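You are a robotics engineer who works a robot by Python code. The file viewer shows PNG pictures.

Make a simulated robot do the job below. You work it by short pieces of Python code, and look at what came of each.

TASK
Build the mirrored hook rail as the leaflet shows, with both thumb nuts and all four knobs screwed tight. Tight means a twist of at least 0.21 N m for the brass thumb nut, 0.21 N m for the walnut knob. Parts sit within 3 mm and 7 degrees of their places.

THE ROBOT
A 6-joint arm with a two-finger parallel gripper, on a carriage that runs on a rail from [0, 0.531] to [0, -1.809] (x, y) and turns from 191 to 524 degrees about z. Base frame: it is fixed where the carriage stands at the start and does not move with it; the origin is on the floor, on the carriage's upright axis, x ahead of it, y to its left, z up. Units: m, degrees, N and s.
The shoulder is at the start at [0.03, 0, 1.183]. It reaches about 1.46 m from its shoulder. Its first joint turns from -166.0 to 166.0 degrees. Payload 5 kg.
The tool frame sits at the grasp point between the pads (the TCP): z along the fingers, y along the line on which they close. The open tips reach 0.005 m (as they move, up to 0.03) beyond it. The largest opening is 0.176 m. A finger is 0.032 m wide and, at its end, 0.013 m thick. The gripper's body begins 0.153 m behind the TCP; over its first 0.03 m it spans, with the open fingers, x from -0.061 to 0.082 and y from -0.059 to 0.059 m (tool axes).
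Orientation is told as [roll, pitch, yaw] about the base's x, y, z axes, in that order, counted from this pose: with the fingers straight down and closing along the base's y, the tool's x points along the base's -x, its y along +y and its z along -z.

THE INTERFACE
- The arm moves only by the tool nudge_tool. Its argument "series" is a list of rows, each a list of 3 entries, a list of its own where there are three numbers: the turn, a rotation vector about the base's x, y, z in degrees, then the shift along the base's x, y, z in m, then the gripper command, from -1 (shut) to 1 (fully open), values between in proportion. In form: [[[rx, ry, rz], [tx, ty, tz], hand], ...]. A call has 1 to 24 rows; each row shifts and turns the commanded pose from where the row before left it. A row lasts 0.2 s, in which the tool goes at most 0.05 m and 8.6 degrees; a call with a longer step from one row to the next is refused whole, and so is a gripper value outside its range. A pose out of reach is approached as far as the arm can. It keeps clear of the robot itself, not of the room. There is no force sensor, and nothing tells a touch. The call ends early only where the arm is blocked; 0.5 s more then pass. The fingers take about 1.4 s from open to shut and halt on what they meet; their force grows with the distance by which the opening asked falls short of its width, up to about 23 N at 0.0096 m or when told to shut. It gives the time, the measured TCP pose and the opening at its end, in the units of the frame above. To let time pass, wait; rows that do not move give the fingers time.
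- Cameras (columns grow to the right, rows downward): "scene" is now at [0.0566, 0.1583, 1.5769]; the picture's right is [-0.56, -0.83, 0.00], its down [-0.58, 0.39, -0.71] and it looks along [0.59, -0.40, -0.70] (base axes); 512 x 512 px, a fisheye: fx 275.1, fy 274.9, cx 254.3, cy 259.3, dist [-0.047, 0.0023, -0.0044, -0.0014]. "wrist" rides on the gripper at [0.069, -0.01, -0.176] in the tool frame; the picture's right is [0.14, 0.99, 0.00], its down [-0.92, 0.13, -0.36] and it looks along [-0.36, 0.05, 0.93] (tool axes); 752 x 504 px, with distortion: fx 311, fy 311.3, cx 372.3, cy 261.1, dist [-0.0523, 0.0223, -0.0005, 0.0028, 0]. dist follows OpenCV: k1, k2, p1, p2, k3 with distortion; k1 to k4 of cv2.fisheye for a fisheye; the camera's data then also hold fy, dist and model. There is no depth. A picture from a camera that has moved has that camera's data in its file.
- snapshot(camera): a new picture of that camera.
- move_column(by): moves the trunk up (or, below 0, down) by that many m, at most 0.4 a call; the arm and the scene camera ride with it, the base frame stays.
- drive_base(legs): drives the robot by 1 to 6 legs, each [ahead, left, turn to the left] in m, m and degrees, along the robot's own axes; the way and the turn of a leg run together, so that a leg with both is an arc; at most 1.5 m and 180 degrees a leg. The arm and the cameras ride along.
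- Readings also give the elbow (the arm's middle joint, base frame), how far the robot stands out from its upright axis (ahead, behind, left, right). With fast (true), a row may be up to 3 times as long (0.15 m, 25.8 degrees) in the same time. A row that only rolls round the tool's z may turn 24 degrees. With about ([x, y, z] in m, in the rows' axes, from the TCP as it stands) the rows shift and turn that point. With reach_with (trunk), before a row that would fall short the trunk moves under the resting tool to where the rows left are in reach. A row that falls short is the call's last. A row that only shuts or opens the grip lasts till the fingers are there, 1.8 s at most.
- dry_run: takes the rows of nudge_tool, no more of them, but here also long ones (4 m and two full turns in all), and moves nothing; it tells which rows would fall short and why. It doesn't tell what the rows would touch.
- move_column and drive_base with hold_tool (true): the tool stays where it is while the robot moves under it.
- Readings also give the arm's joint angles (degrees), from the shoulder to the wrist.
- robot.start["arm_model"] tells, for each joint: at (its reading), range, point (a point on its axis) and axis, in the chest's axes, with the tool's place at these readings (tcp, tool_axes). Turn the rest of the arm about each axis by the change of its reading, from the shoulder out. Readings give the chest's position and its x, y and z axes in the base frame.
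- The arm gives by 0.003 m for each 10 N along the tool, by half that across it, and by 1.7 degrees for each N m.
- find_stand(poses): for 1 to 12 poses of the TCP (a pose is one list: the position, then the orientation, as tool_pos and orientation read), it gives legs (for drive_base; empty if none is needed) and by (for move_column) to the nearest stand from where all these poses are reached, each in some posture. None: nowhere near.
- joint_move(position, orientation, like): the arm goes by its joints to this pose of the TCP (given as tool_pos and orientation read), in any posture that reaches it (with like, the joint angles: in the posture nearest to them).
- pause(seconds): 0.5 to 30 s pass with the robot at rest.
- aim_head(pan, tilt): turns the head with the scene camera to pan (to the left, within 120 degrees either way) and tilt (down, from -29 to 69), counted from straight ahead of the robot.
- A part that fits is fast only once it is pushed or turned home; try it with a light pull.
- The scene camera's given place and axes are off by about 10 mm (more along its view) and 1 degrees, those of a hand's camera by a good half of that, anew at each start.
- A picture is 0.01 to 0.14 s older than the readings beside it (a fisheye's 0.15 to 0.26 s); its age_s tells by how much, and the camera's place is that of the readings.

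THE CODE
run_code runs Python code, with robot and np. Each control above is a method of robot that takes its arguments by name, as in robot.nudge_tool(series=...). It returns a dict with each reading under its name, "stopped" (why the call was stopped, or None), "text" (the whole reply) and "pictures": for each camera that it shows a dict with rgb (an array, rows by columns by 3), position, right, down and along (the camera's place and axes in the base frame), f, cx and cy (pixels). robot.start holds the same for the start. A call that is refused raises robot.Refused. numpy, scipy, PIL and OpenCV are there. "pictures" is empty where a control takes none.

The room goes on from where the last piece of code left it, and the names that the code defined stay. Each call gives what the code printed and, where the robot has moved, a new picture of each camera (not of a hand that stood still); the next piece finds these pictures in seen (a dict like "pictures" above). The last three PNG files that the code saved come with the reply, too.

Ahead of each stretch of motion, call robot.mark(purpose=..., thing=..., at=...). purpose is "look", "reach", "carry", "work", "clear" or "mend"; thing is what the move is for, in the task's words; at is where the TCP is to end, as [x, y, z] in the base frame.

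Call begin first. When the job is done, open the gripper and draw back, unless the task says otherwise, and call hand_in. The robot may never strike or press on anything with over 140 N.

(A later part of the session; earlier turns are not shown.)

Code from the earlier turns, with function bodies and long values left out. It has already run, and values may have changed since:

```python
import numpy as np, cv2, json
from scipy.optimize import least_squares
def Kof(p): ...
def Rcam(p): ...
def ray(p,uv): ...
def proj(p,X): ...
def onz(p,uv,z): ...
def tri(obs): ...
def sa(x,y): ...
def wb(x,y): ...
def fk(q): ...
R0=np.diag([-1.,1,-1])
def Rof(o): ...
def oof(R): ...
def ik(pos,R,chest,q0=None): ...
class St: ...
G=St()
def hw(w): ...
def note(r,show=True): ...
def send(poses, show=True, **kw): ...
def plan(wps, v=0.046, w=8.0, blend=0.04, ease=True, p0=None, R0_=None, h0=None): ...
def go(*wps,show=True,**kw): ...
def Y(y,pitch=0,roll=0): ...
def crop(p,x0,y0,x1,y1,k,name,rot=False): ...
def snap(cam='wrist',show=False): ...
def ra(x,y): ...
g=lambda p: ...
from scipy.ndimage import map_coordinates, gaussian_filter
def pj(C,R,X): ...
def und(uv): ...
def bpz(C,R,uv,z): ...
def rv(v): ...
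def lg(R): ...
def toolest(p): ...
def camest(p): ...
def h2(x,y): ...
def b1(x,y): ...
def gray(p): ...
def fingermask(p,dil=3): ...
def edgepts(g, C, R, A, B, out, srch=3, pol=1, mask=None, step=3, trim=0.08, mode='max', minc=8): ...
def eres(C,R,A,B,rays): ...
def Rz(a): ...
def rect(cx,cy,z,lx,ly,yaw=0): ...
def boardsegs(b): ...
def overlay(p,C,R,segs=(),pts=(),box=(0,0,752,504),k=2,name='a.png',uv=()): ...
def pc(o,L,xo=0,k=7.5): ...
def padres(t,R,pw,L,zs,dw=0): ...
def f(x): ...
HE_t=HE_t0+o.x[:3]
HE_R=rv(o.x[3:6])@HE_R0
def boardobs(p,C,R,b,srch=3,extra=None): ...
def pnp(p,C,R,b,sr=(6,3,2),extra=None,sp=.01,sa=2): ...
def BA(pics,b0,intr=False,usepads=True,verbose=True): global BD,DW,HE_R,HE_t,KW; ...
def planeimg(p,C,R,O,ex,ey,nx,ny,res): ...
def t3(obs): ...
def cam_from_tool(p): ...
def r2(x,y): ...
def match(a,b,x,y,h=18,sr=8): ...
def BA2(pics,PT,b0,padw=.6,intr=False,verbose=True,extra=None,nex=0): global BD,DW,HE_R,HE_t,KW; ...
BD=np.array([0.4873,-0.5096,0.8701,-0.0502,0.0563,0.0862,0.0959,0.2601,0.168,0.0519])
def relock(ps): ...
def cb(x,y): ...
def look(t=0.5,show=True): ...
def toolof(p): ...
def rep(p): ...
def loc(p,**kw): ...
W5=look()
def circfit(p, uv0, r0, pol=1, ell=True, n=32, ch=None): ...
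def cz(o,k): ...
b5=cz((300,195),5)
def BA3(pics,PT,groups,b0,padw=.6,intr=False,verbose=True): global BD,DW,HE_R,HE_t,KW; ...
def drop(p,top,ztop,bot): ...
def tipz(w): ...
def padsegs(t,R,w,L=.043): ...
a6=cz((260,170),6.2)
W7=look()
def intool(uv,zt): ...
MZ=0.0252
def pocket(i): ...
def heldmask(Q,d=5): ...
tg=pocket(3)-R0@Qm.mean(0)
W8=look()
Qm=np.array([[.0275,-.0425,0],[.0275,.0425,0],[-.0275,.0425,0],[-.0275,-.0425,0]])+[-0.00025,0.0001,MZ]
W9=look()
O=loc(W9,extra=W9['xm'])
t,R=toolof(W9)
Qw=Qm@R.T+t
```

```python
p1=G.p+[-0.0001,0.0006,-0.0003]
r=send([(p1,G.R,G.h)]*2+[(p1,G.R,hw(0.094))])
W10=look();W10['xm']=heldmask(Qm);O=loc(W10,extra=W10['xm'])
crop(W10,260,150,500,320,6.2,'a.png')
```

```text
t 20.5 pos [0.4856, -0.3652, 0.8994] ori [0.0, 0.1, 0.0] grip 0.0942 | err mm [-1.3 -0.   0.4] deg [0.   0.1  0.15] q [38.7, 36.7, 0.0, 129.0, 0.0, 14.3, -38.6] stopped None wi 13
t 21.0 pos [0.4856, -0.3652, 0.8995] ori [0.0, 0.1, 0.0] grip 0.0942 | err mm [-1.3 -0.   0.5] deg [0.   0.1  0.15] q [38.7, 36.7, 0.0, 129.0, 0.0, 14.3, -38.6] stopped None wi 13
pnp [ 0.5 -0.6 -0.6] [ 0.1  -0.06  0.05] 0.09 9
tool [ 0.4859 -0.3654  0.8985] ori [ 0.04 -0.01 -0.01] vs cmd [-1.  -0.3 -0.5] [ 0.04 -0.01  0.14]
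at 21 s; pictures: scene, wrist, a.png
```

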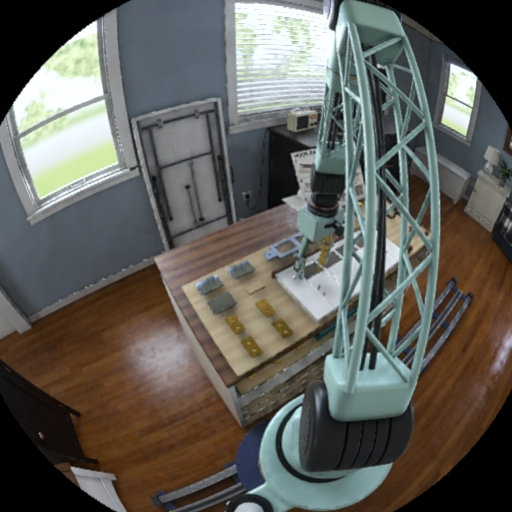

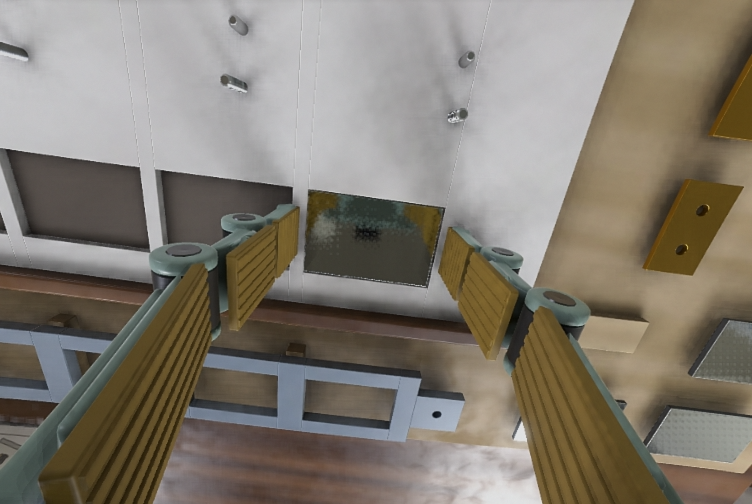

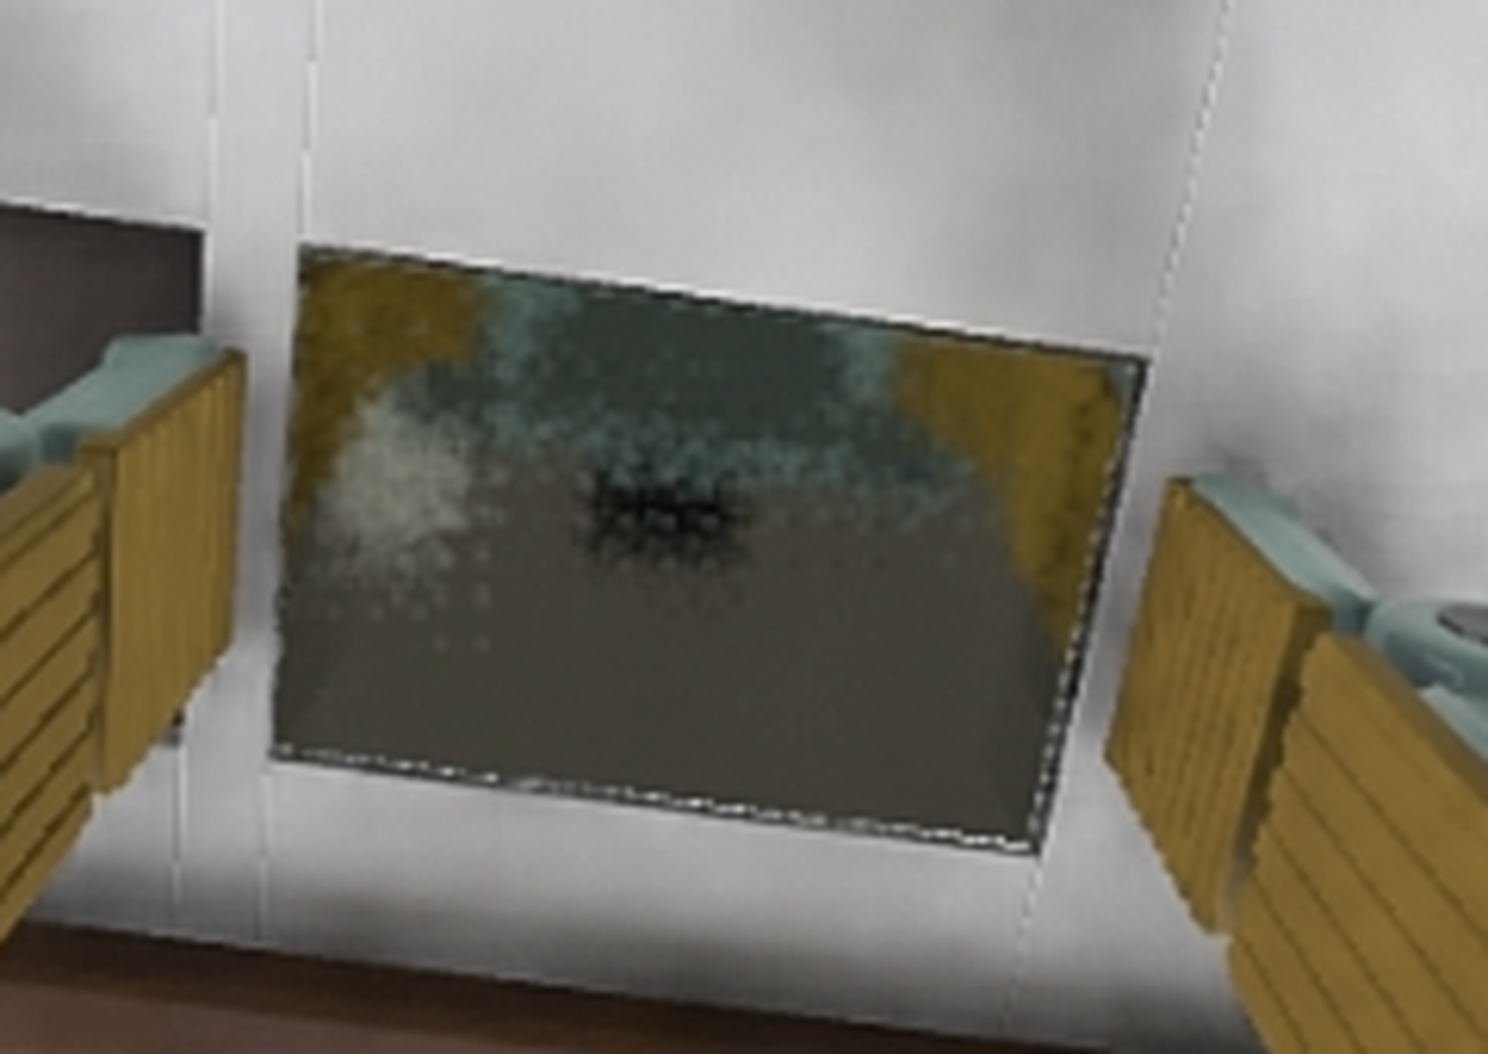

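```python
Q=bpz(W5['C'],W5['R'],[b5(92,474),b5(574,531),b5(523,790),b5(71,738),b5(735,812),b5(800,562)],.8633);print(Q,Q[:4].mean(0))
M1=Q[:4].mean(0)
robot.mark(purpose='clear',thing='first mirror',at=(G.p+[0,0,.04]).tolist())
tg=np.array([M1[0],M1[1],0.8888])
ps=plan([(G.p+[0,0,0.05],Y(0),hw(0.100)),([tg[0],tg[1],0.94],None,hw(0.102)),(tg+[0,0,0.014],),(tg,)],v=0.035,blend=0.025)
robot.mark(purpose='reach',thing='second mirror',at=tg.tolist())
def slowend(ps,n=1):
    # split the last step so that the hand comes in gently
    a,b=ps[-2],ps[-1];out=ps[:-1]
    for f in (.6,.9,1.): out.append((a[0]+f*(b[0]-a[0]),rv(f*lg(b[1]@a[1].T))@a[1],b[2]))
    return out
r=send(slowend(ps))
W11=look();t,R=toolof(W11)
overlay(W11,W11['C'],W11['R'],segs=[(Qm[i]@R.T+t,Qm[(i+1)%4]@R.T+t) for i in range(4)],box=(260,150,500,320),k=6.2)
```

```text
[[ 0.6048 -0.2108  0.8633]
 [ 0.6044 -0.1265  0.8633]
 [ 0.66   -0.1258  0.8633]
 [ 0.66   -0.211   0.8633]
 [ 0.6597 -0.0851  0.8633]
 [ 0.6052 -0.0858  0.8633]] [ 0.6323 -0.1685  0.8633]
t 24.0 pos [0.6322, -0.168, 0.8881] ori [0.1, 0.2, -0.3] grip 0.1012 | err mm [-0.1  0.5 -0.7] deg [ 0.1  0.2 -0.3] q [15.7, 39.2, 0.0, 123.8, 0.5, 17.3, -15.9] stopped None wi 14
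t 24.5 pos [0.6321, -0.168, 0.8883] ori [0.1, 0.1, -0.3] grip 0.1012 | err mm [-0.2  0.5 -0.5] deg [ 0.1  0.1 -0.3] q [15.7, 39.2, 0.0, 123.8, 0.6, 17.2, -16.0] stopped None wi 14
at 24 s; pictures: scene, wrist, a.png
```

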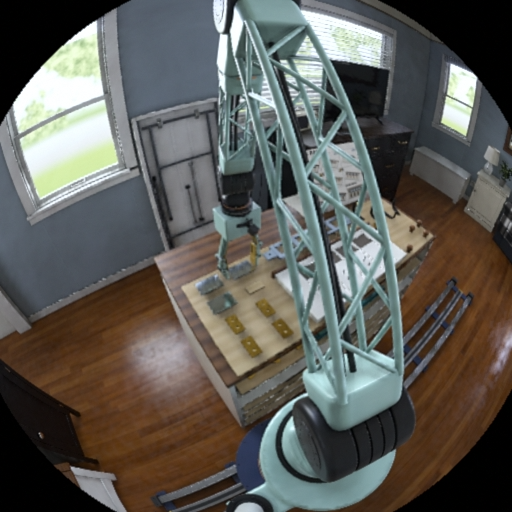

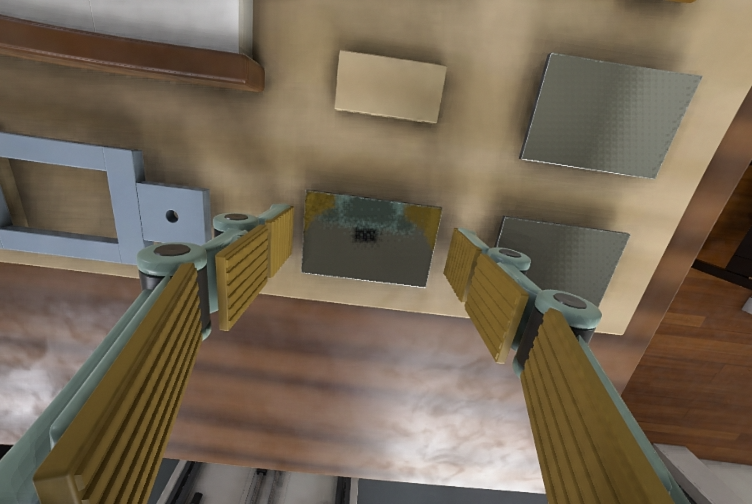

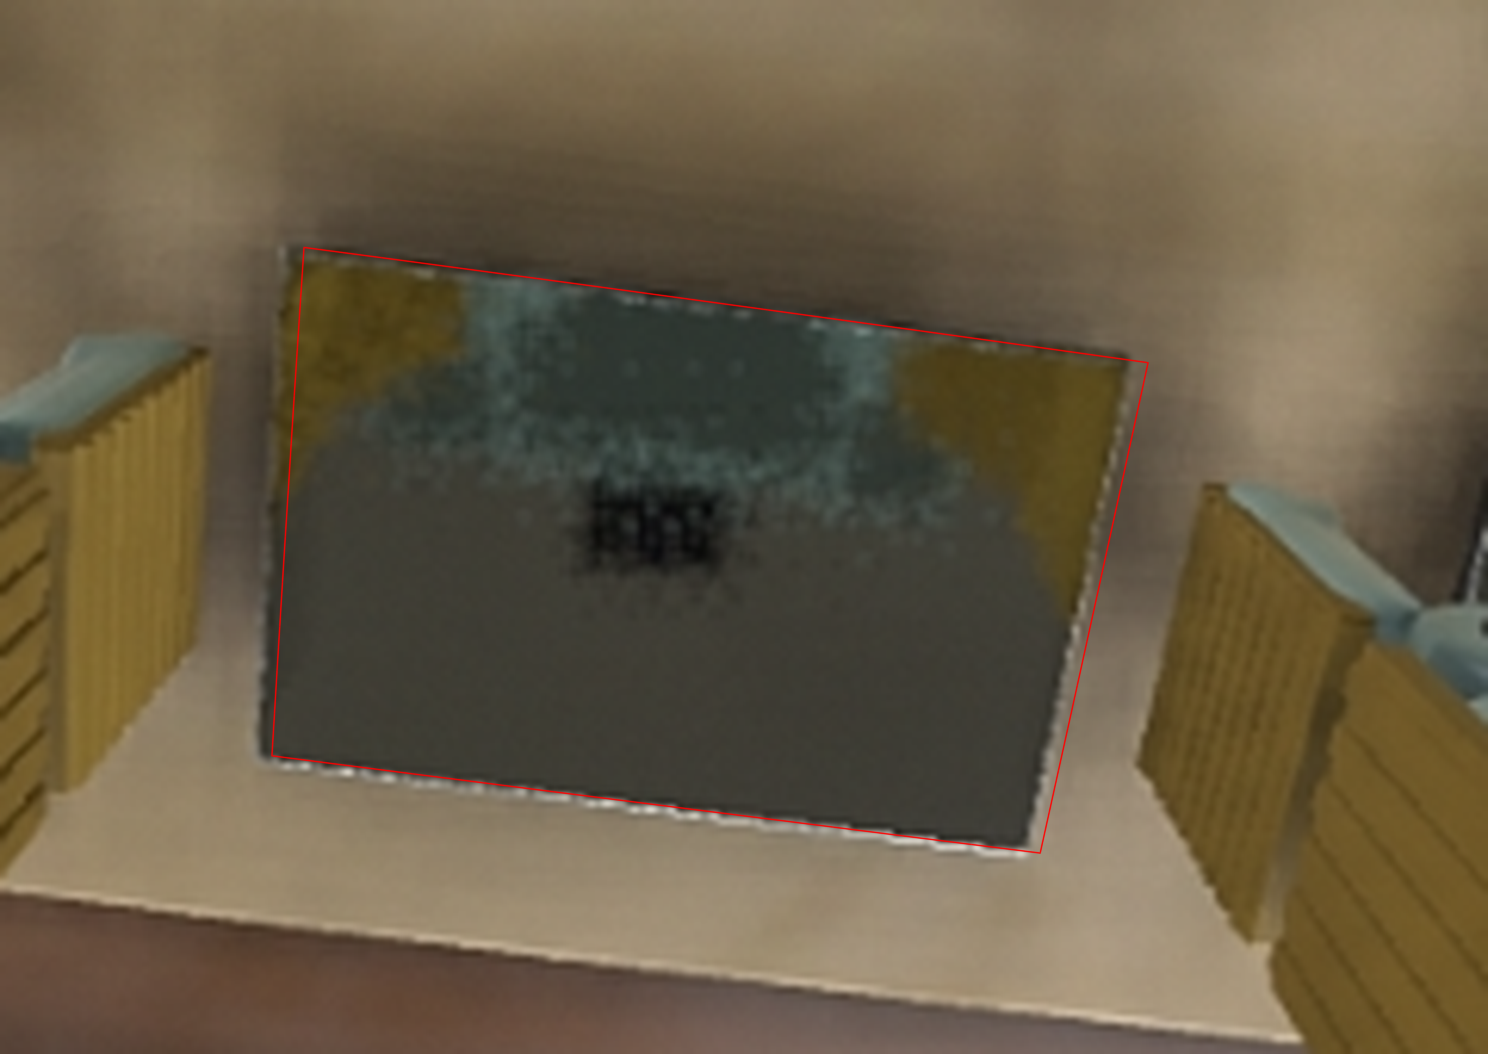

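```python
def mirror_inhand(p,zt=MZ):
    g=gray(p);P=[]
    for y in np.linspace(-.036,.036,40):
        xs=np.linspace(-.0315,-.0245,57)
        pr=np.mean([map_coordinates(g,pj(HE_t,HE_R,np.c_[xs,np.full(57,y+dy),np.full(57,zt)])[:,::-1].T,order=3) for dy in(-.001,0,.001)],0)
        rd=pr[6:-6]-.5*(pr[:-12]+pr[12:]);P.append((y,xs[6+np.argmax(rd)]))
    P=np.array(P);o=least_squares(lambda a:a[0]+a[1]*P[:,0]-P[:,1],[-.028,0],loss='soft_l1',f_scale=.0002);return o.x[0],np.degrees(o.x[1]),np.std(o.fun)
print('ref',mirror_inhand(W7),mirror_inhand(W11))
REF=mirror_inhand(W7)
Qm0=Qm.copy()
def grab_mirror(d):
    p1=G.p+d
    send([(p1,G.R,hw(0.090)),(p1,G.R,hw(0.078)),(p1,G.R,hw(0.078))],show=False)
    p=look();m=mirror_inhand(p);print('inhand',m)
    return p,Qm0+[m[0]-REF[0],0,0]
def carry_mirror(i,Q,name):
    tg=pocket(i)-R0@Q.mean(0)
    robot.mark(purpose='carry',thing=name,at=(tg+[0,0,.003]).tolist())
    send(slowend(plan([(G.p+[0,0,0.058],),([tg[0],tg[1],0.947],Y(0)),(tg+[0,0,0.009],)],v=0.04,blend=0.025)),show=False)
    return chk_mirror(i,Q)
def chk_mirror(i,Q):
    p=look();p['xm']=heldmask(Q);O=loc(p,extra=p['xm'])
    t,R=toolof(p);Qw=Q@R.T+t;e=Qw.mean(0)-pocket(i);print('mirror-pocket mm',e*1000)
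    overlay(p,p['C'],p['R'],segs=[(Qw[k],Qw[(k+1)%4]) for k in range(4)],box=(270,170,480,305),k=5)
    return p,e
W12,Qm=grab_mirror(np.array([0,-.0013,0]))
if abs(G.last['grip_width']-.0848)<.002: W13,e=carry_mirror(2,Qm,'second mirror')
```

```text
ref (np.float64(-0.02800190098565939), np.float64(-0.07156874881025267), np.float64(0.0001265638250992304)) (np.float64(-0.028391056250582813), np.float64(0.4238179082812488), np.float64(0.0001340858487883164))
t 25.8 pos [0.6316, -0.17, 0.8891] ori [0.2, 0.1, 0.2] grip 0.0853 | err mm [-0.7 -0.2  0.3] deg [0.2 0.1 0.2] q [15.8, 39.3, 0.0, 123.7, 0.6, 17.2, -16.6] stopped None wi 15
inhand (np.float64(-0.028775103668061477), np.float64(-0.13795657339306555), np.float64(0.0001314808519845703))
t 29.4 pos [0.4876, -0.4616, 0.9065] ori [0.0, 0.1, -0.2] grip 0.0848 | err mm [ 1.8 -0.1  1. ] deg [ 0.   0.1 -0.2] q [45.3, 38.6, 0.0, 120.7, -0.3, 20.7, -44.8] stopped None wi 16
pnp [-0.6 -0.4 -1.7] [ 0.04 -0.05  0.06] 0.1 12
tool [ 0.4865 -0.4616  0.905 ] ori [-0.05  0.03 -0.14] vs cmd [ 0.7 -0.2 -0.5] [-0.05  0.03 -0.14]
mirror-pocket mm [ 0.6616 -0.1768  8.4773]
at 29 s; pictures: scene, wrist, a.png
```

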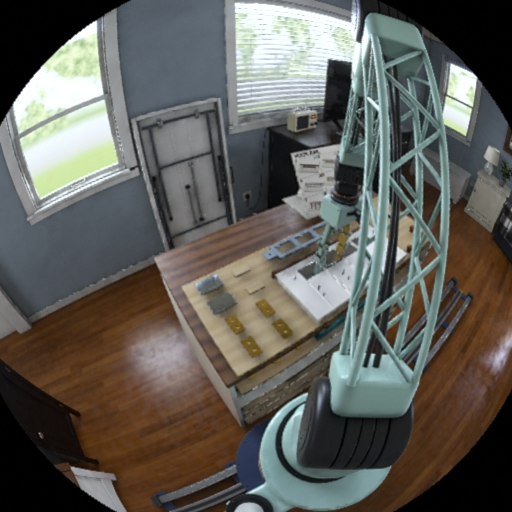

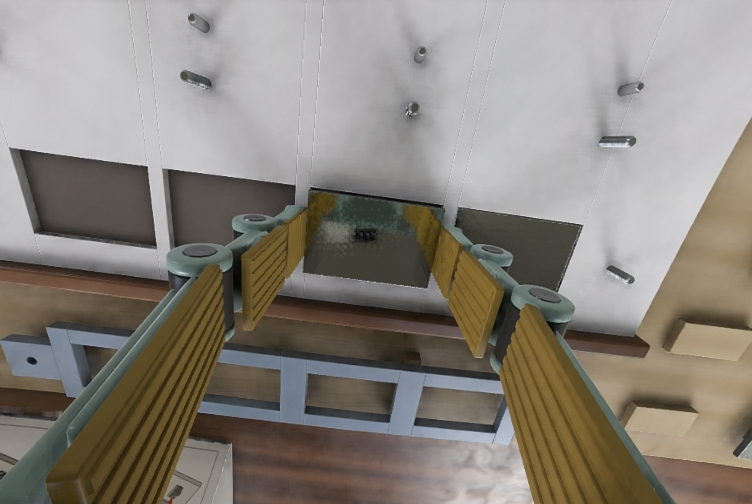

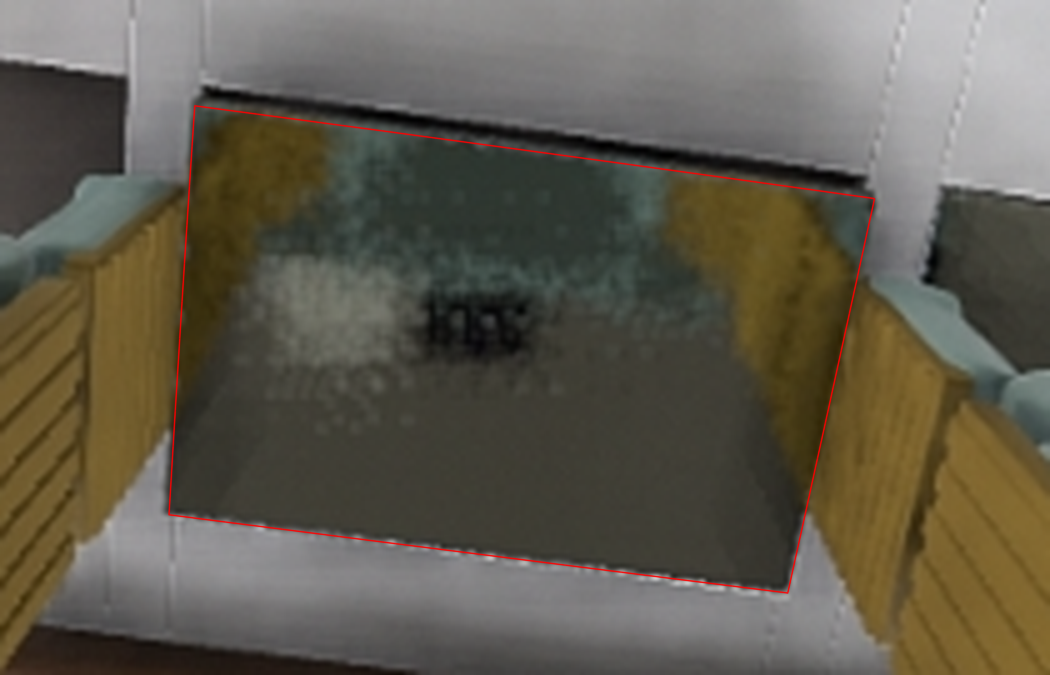

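```python
def seat_mirror(i,Q,e):
    d=np.array([-e[0],-e[1]+.0002,.0030-e[2]])
    send([(G.p+d*[1,1,.5],G.R,G.h),(G.p+d,G.R,G.h)],show=False)
    p,e=chk_mirror(i,Q)
    if abs(e[0])>.0009 or abs(e[1]-.0002)>.0008: print('not released');return p,e
    p1=G.p+np.array([-e[0],-e[1]+.0002,0])*.7
    send([(p1,G.R,G.h),(p1,G.R,hw(0.094))],show=False)
    p=look();crop(p,270,170,480,305,5,'b.png');return p,e
W14,e=seat_mirror(2,Qm,e)
```

```text
t 30.6 pos [0.4864, -0.4623, 0.901] ori [0.1, 0.0, -0.2] grip 0.0851 | err mm [ 1.3 -1.2  1. ] deg [ 0.1 -0.  -0.2] q [45.3, 39.0, 0.0, 120.8, 0.0, 20.1, -45.1] stopped None wi 17
pnp [-0.2  0.1 -1.1] [ 0.01 -0.02  0.1 ] 0.1 12
tool [ 0.4857 -0.4612  0.8993] ori [ 0.03 -0.03 -0.14] vs cmd [ 0.5 -0.1 -0.7] [ 0.03 -0.03 -0.14]
mirror-pocket mm [-0.137   0.3163  2.8217]
t 31.9 pos [0.4845, -0.4609, 0.8993] ori [0.1, 0.1, -0.2] grip 0.0939 | err mm [-0.7  0.3 -0.7] deg [ 0.1  0.1 -0.2] q [45.3, 39.1, 0.0, 120.8, -0.2, 20.1, -45.0] stopped None wi 18
at 32 s; pictures: scene, wrist, a.png, b.png
```

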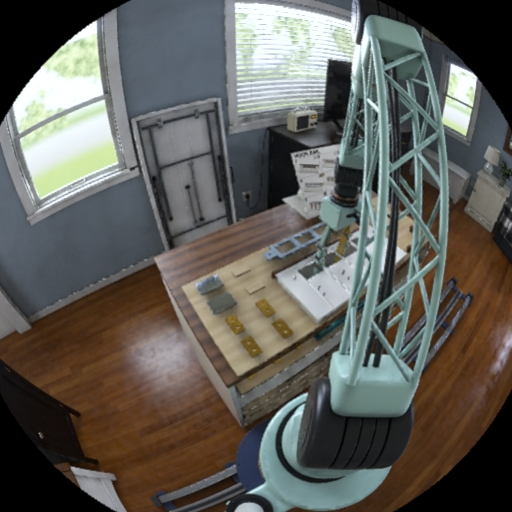

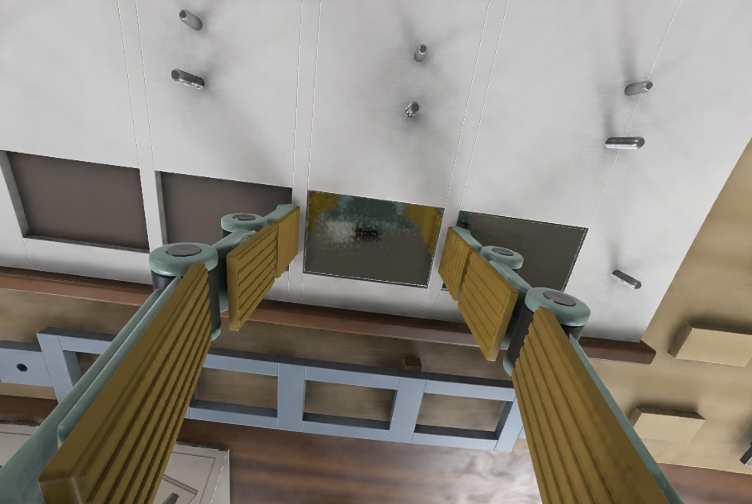

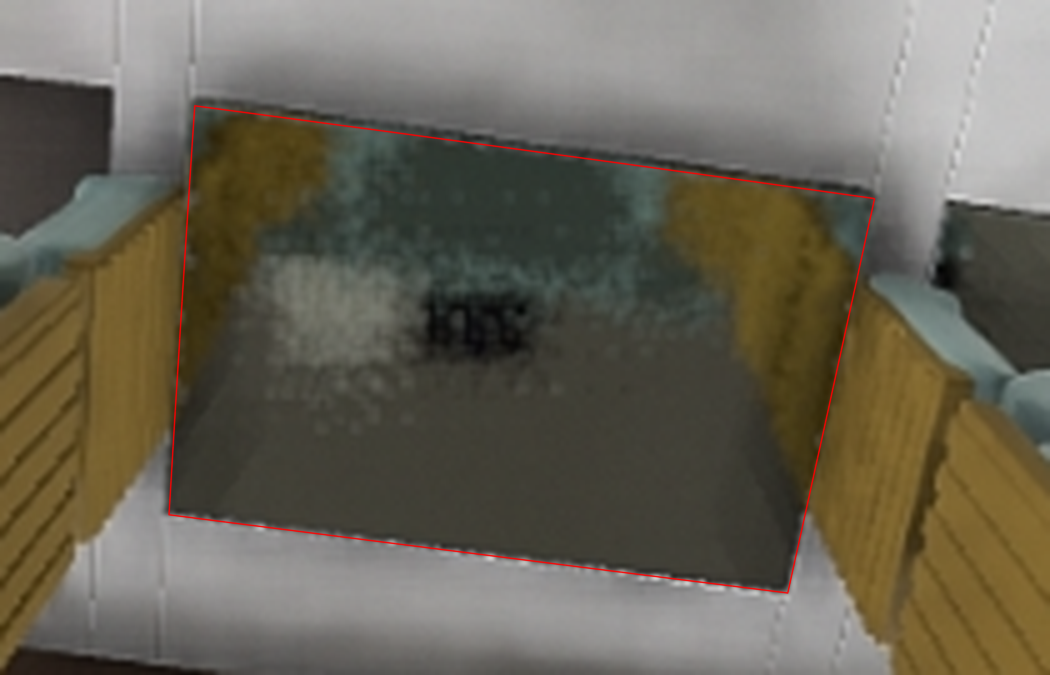

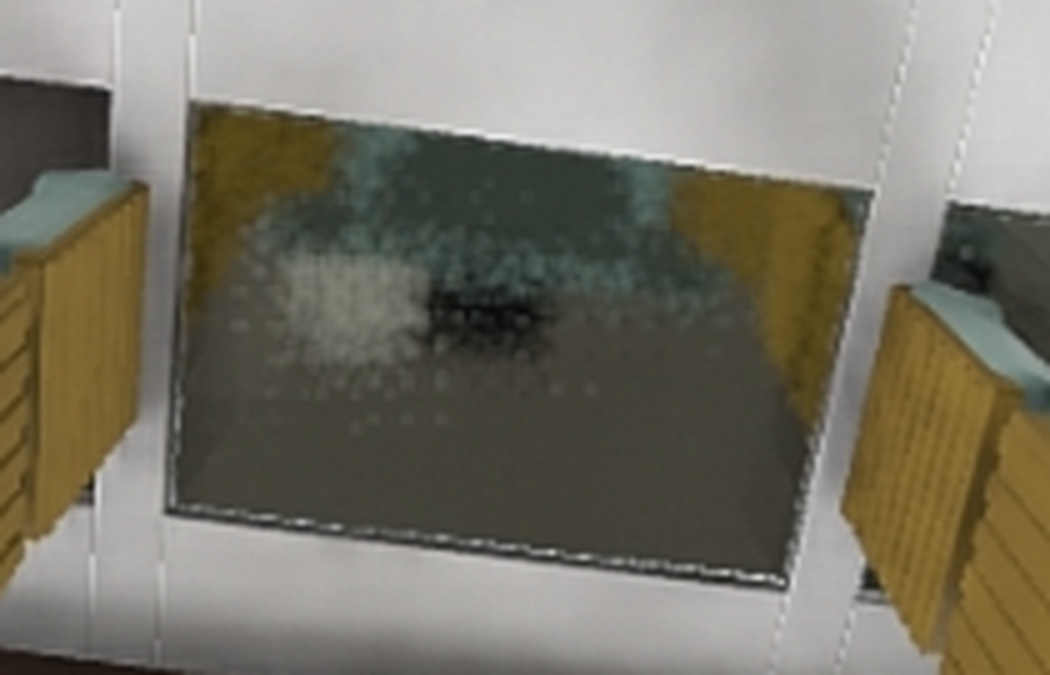

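```python
def reach_mirror(xy,name,prev):
    tg=np.array([xy[0],xy[1],0.8889])
    robot.mark(purpose='reach',thing=name,at=tg.tolist())
    send(slowend(plan([(G.p+[0,0,0.05],Y(0),hw(0.100)),([tg[0],tg[1],0.942],None,hw(0.102)),(tg+[0,0,0.012],),(tg,)],v=0.042,blend=0.025)),show=False)
    p=look();t,R=toolof(p);print(mirror_inhand(p))
    overlay(p,p['C'],p['R'],segs=[(Qm0[i]@R.T+t,Qm0[(i+1)%4]@R.T+t) for i in range(4)],box=(270,170,480,305),k=5)
    return p
W15=reach_mirror((0.5418,-0.0436),'third mirror','second mirror')
```

```text
t 36.1 pos [0.5413, -0.0439, 0.8892] ori [-0.1, -0.1, 0.1] grip 0.1021 | err mm [-0.5 -0.3  0.3] deg [-0.1 -0.1  0.1] q [4.7, 35.6, 0.0, 137.9, -1.0, 6.4, -3.9] stopped None wi 19
(np.float64(-0.02820385948850331), np.float64(-0.20410189662188333), np.float64(0.00012429221045891643))
at 36 s; pictures: scene, wrist, a.png
```

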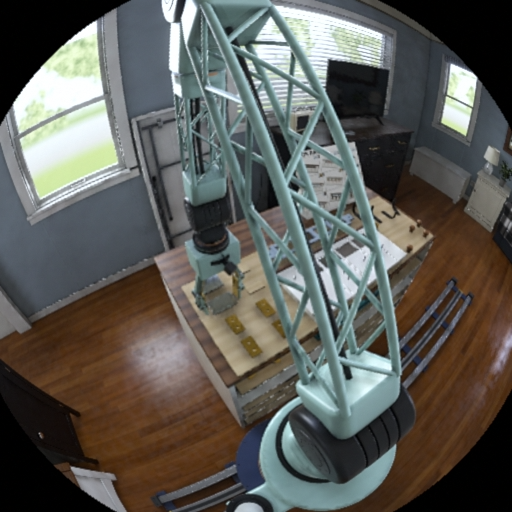

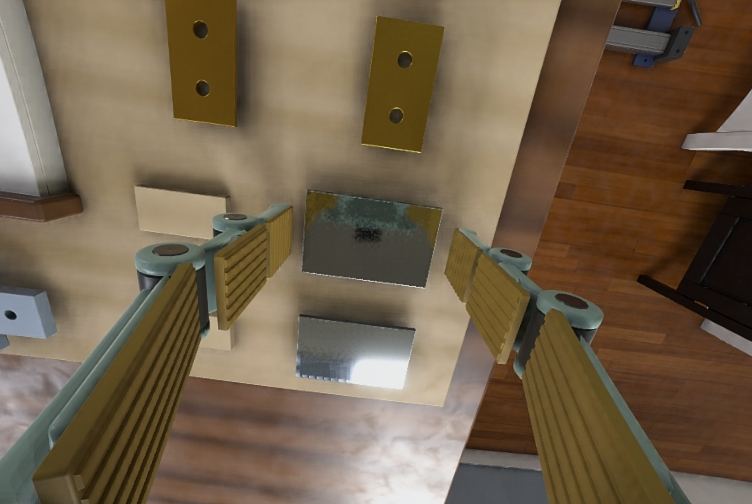

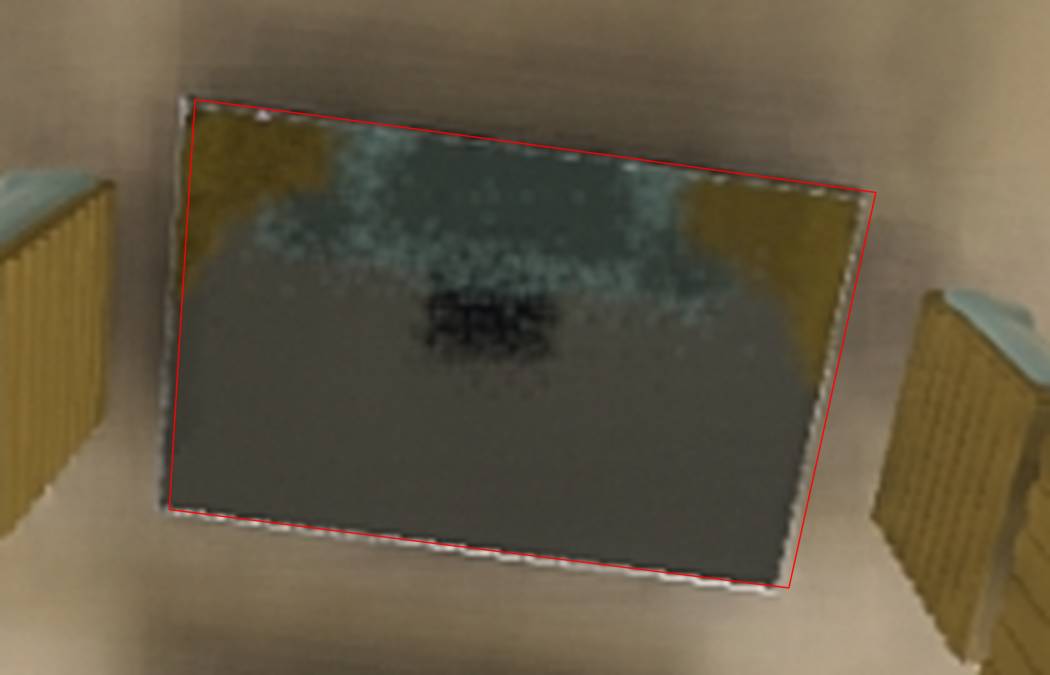

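```python
W16,Qm=grab_mirror(np.array([0,-.001,-.0002]))
if abs(G.last['grip_width']-.0848)<.002:
    W17,e=carry_mirror(1,Qm,'third mirror')
    if abs(mirror_inhand(W17)[0]-mirror_inhand(W16)[0])<.0006 and np.abs(e[:2]).max()<.003: W18,e=seat_mirror(1,Qm,e)
```

```text
t 37.4 pos [0.5412, -0.0445, 0.8891] ori [-0.1, -0.1, 0.1] grip 0.0849 | err mm [-0.6  0.1  0.4] deg [-0.1 -0.1  0.1] q [4.9, 35.7, 0.0, 137.9, -1.0, 6.3, -4.0] stopped None wi 20
inhand (np.float64(-0.028549044757524653), np.float64(-0.11815242036402693), np.float64(0.00012422596852142883))
t 41.9 pos [0.487, -0.5575, 0.9065] ori [-0.1, -0.1, 0.1] grip 0.0849 | err mm [ 0.9 -0.1  1. ] deg [-0.1 -0.1  0.1] q [50.7, 41.7, 0.0, 111.2, 0.0, 26.9, -50.8] stopped None wi 21
pnp [ 0.   0.1 -0. ] [-0.07  0.04  0.02] 0.14 12
tool [ 0.4869 -0.5578  0.9057] ori [-0.2  -0.05  0.18] vs cmd [ 0.8 -0.4  0.2] [-0.2  -0.05  0.18]
mirror-pocket mm [ 0.8228 -0.4595  9.1939]
t 43.1 pos [0.485, -0.5571, 0.8999] ori [-0.1, -0.1, 0.1] grip 0.0849 | err mm [-0.2 -0.3  0.6] deg [-0.1 -0.1  0.1] q [50.8, 42.1, 0.0, 111.5, 0.0, 26.3, -50.9] stopped None wi 22
pnp [ 0.7  0.1 -0.2] [-0.08  0.07  0.04] 0.14 11
tool [ 0.4851 -0.5569  0.8996] ori [-0.18 -0.03  0.18] vs cmd [-0.1 -0.2  0.3] [-0.18 -0.03  0.18]
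mirror-pocket mm [-0.9051  0.4318  3.1238]
not released
at 43 s; pictures: scene, wrist, a.png
```

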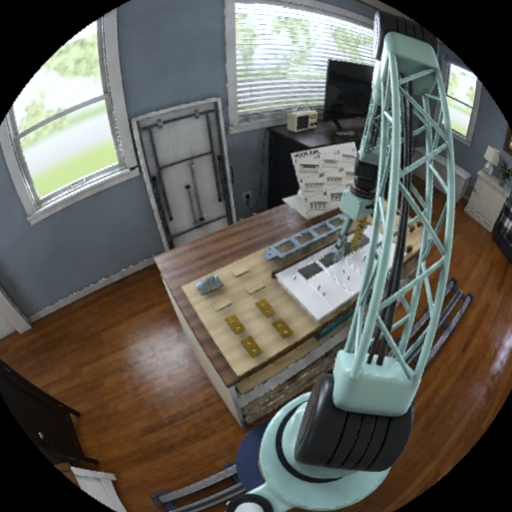

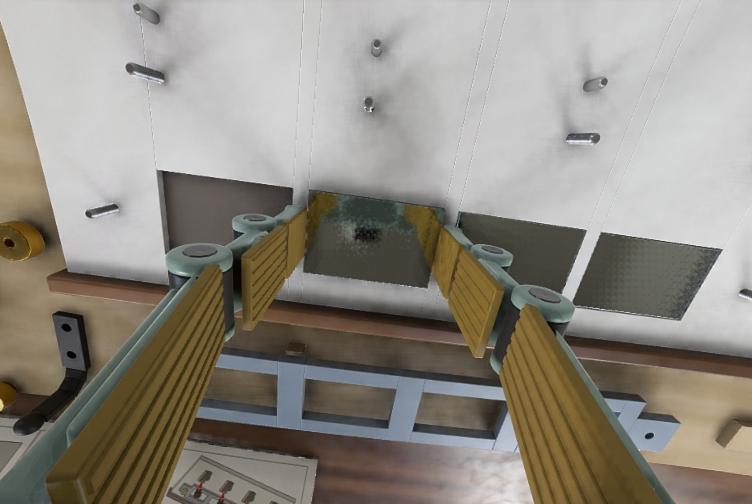

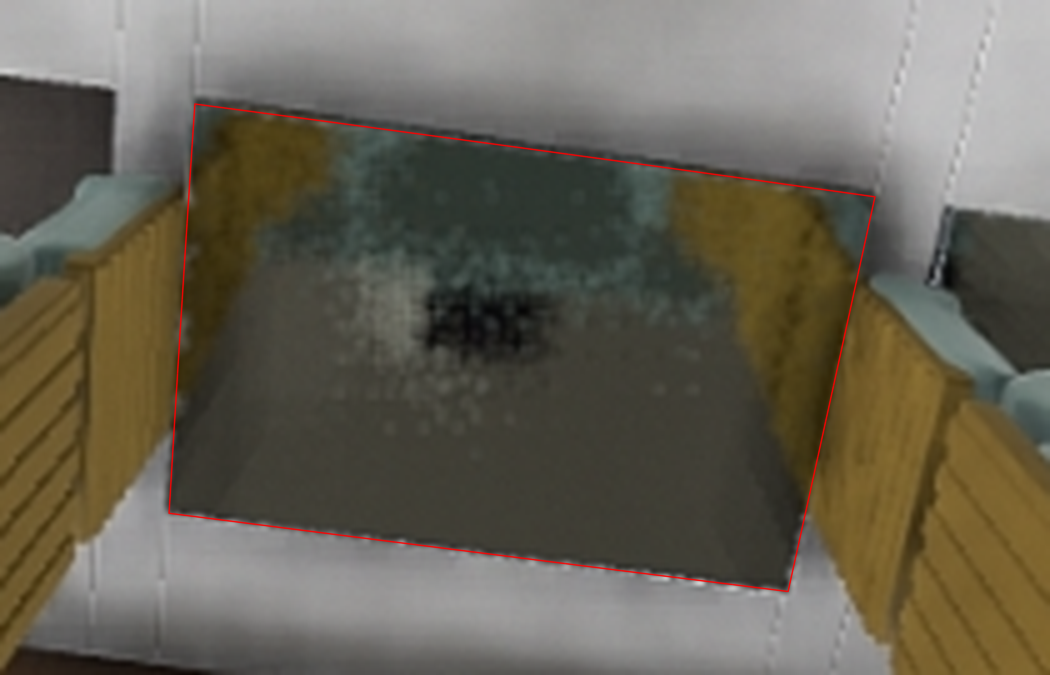

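```python
def fine_mirror(i,Q,e):
    p1=G.p+np.array([-e[0],-e[1]+.0002,0])
    send([(p1,G.R,G.h)],show=False)
    p,e=chk_mirror(i,Q)
    if abs(e[0])>.0006 or abs(e[1]-.0002)>.0007: print('not released');return p,e
    send([(G.p,G.R,hw(0.094))],show=False)
    p=look();crop(p,270,170,480,305,5,'b.png');return p,e
W19,e=fine_mirror(1,Qm,e)
```

```text
t 44.0 pos [0.4867, -0.5577, 0.9005] ori [-0.1, -0.1, 0.1] grip 0.0849 | err mm [ 0.6 -0.7  1.2] deg [-0.1 -0.1  0.1] q [50.7, 42.2, 0.0, 111.3, 0.0, 26.3, -50.8] stopped None wi 23
pnp [-0.2 -0.1 -0.7] [-0.06  0.03  0.1 ] 0.13 11
tool [ 0.4859 -0.5575  0.8995] ori [-0.19 -0.04  0.18] vs cmd [-0.2 -0.4  0.2] [-0.19 -0.04  0.18]
mirror-pocket mm [-0.0942 -0.0872  3.0215]
t 45.1 pos [0.4867, -0.5577, 0.9005] ori [-0.1, -0.1, 0.1] grip 0.0944 | err mm [ 0.6 -0.7  1.2] deg [-0.1 -0.1  0.1] q [50.7, 42.2, 0.0, 111.3, 0.0, 26.3, -50.8] stopped None wi 24
at 45 s; pictures: scene, wrist, a.png, b.png
```

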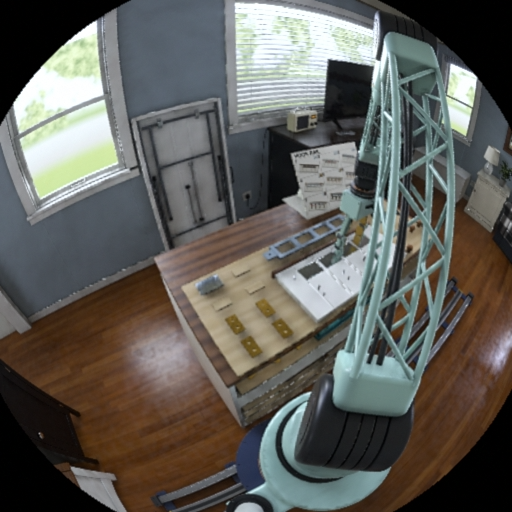

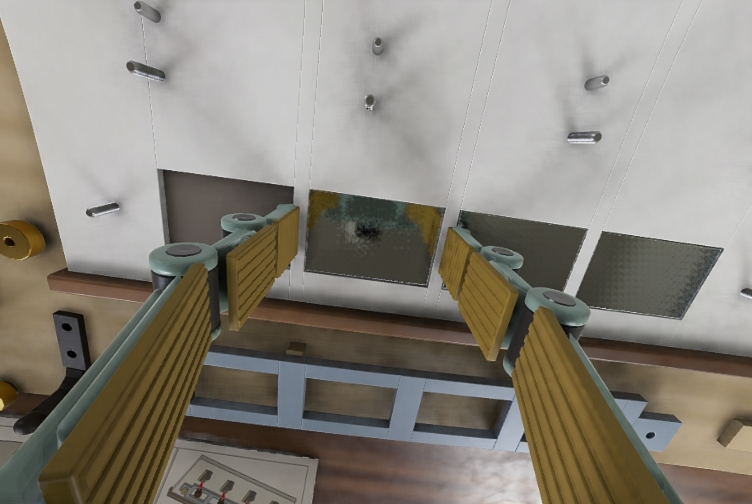

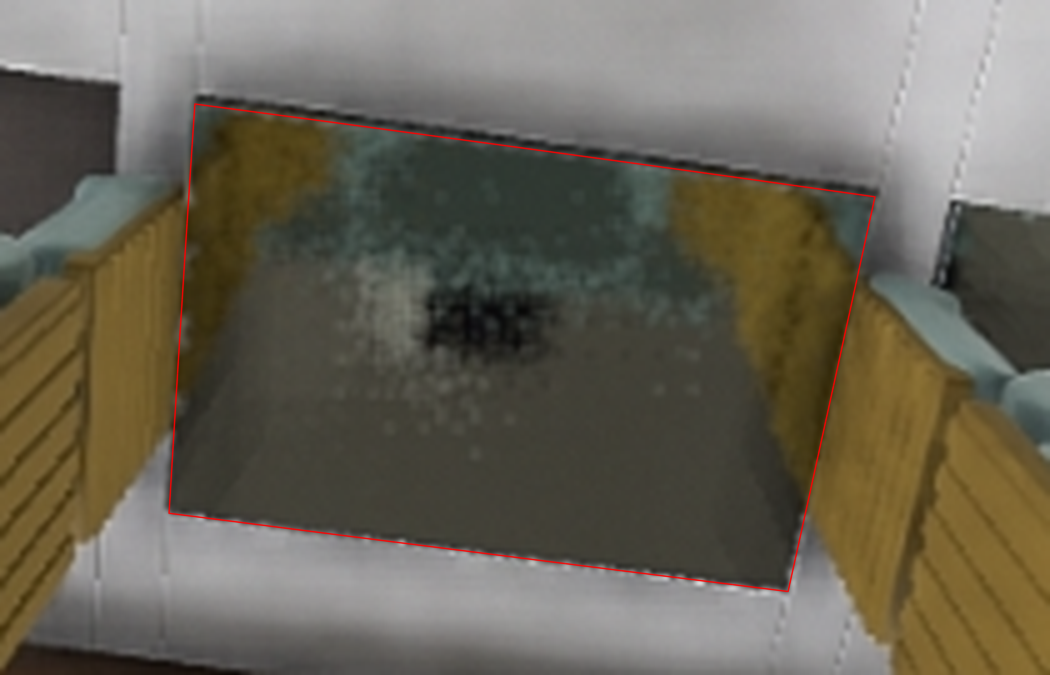

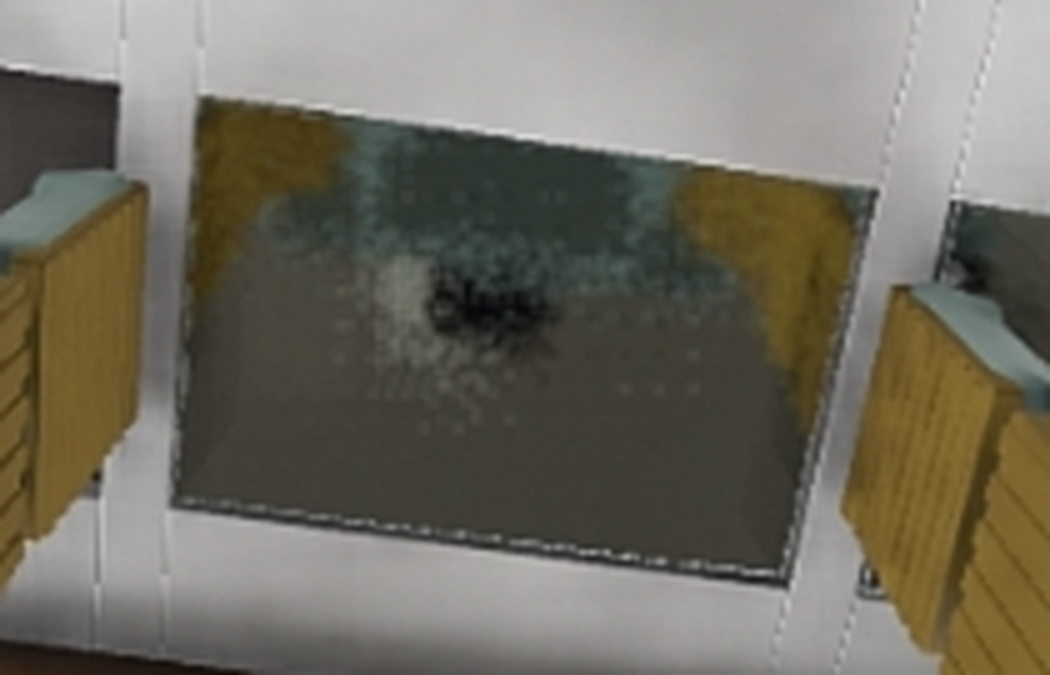

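```python
W20=reach_mirror((0.6323,-0.0446),'fourth mirror','third mirror')
```

```text
t 49.7 pos [0.6325, -0.0459, 0.8882] ori [0.1, 0.1, -0.2] grip 0.1026 | err mm [ 0.2 -1.3 -0.7] deg [ 0.1  0.1 -0.2] q [4.3, 38.5, 0.0, 126.5, 0.1, 15.2, -4.3] stopped None wi 25
(np.float64(-0.027749229492867556), np.float64(0.23330629907782205), np.float64(0.00012855006635176258))
at 50 s; pictures: scene, wrist, a.png
```

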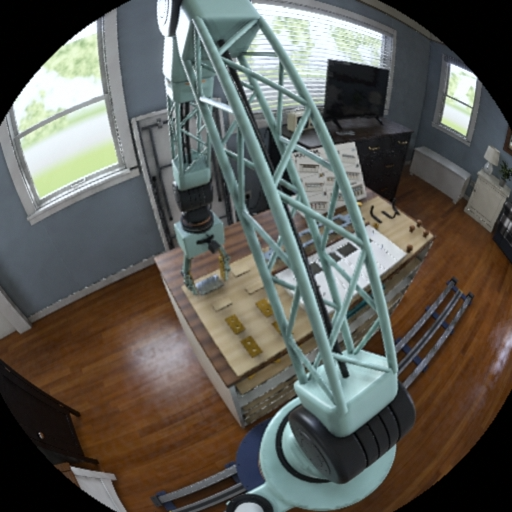

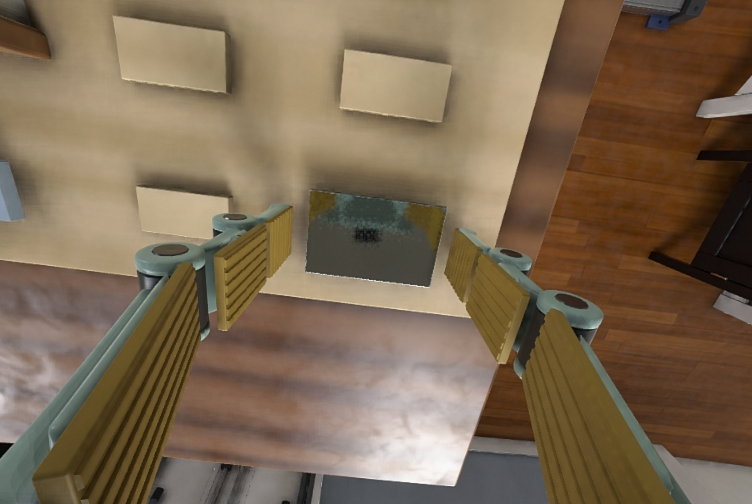

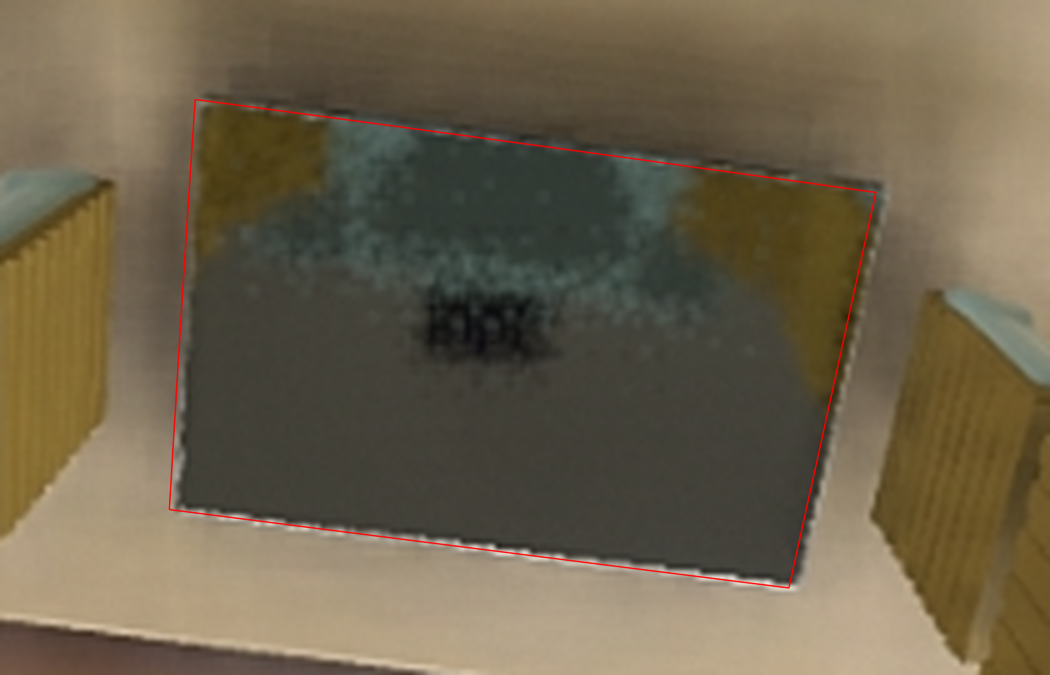

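```python
W21,Qm=grab_mirror(np.array([0,.0008,-.0001]))
if abs(G.last['grip_width']-.0848)<.002:
    W22,e=carry_mirror(0,Qm,'fourth mirror')
    if abs(mirror_inhand(W22)[0]-mirror_inhand(W21)[0])<.0006 and np.abs(e[:2]).max()<.003:
        e2=e.copy();e2[:2]-=.6*(toolof(W22)[0]-G.p)[:2]
        W23,e=seat_mirror(0,Qm,e2)
```

```text
t 51.5 pos [0.6315, -0.0438, 0.8884] ori [0.1, 0.1, -0.2] grip 0.0846 | err mm [-0.8  0.  -0.4] deg [ 0.1  0.1 -0.2] q [4.2, 38.4, 0.0, 126.5, -0.1, 15.1, -3.9] stopped None wi 26
inhand (np.float64(-0.02807039752934541), np.float64(0.08566026042347835), np.float64(0.00011463414610618913))
t 56.5 pos [0.4869, -0.6555, 0.9036] ori [0.1, 0.1, -0.2] grip 0.0846 | err mm [ 0.3 -2.1 -1.9] deg [ 0.1  0.1 -0.2] q [55.0, 46.1, 0.0, 99.9, -0.1, 34.1, -54.7] stopped None wi 27
pnp [ 1.1 -0.2 -0.1] [-0.07  0.03  0.12] 0.15 11
tool [ 0.488  -0.6549  0.9032] ori [-0.04  0.13 -0.09] vs cmd [ 1.5 -1.5 -2.3] [-0.04  0.13 -0.09]
mirror-pocket mm [ 1.4084 -1.5311  6.6742]
t 57.8 pos [0.487, -0.6537, 0.9019] ori [0.1, 0.1, -0.2] grip 0.0846 | err mm [ 1.  -1.1  0.1] deg [ 0.1  0.1 -0.2] q [55.0, 46.2, 0.0, 100.1, -0.1, 33.7, -54.7] stopped None wi 28
pnp [ 0.7  0.  -0.5] [-0.08  0.06  0.07] 0.15 11
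tool [ 0.4872 -0.6537  0.9003] ori [-0.06  0.14 -0.09] vs cmd [ 1.1 -1.1 -1.5] [-0.06  0.14 -0.09]
mirror-pocket mm [ 0.5286 -0.3322  3.8204]
t 59.1 pos [0.4867, -0.6533, 0.9017] ori [0.1, 0.1, -0.2] grip 0.0945 | err mm [ 1.  -1.1 -0.1] deg [ 0.1  0.1 -0.2] q [55.0, 46.2, 0.0, 100.2, -0.1, 33.7, -54.7] stopped None wi 29
at 59 s; pictures: scene, wrist, a.png, b.png
```

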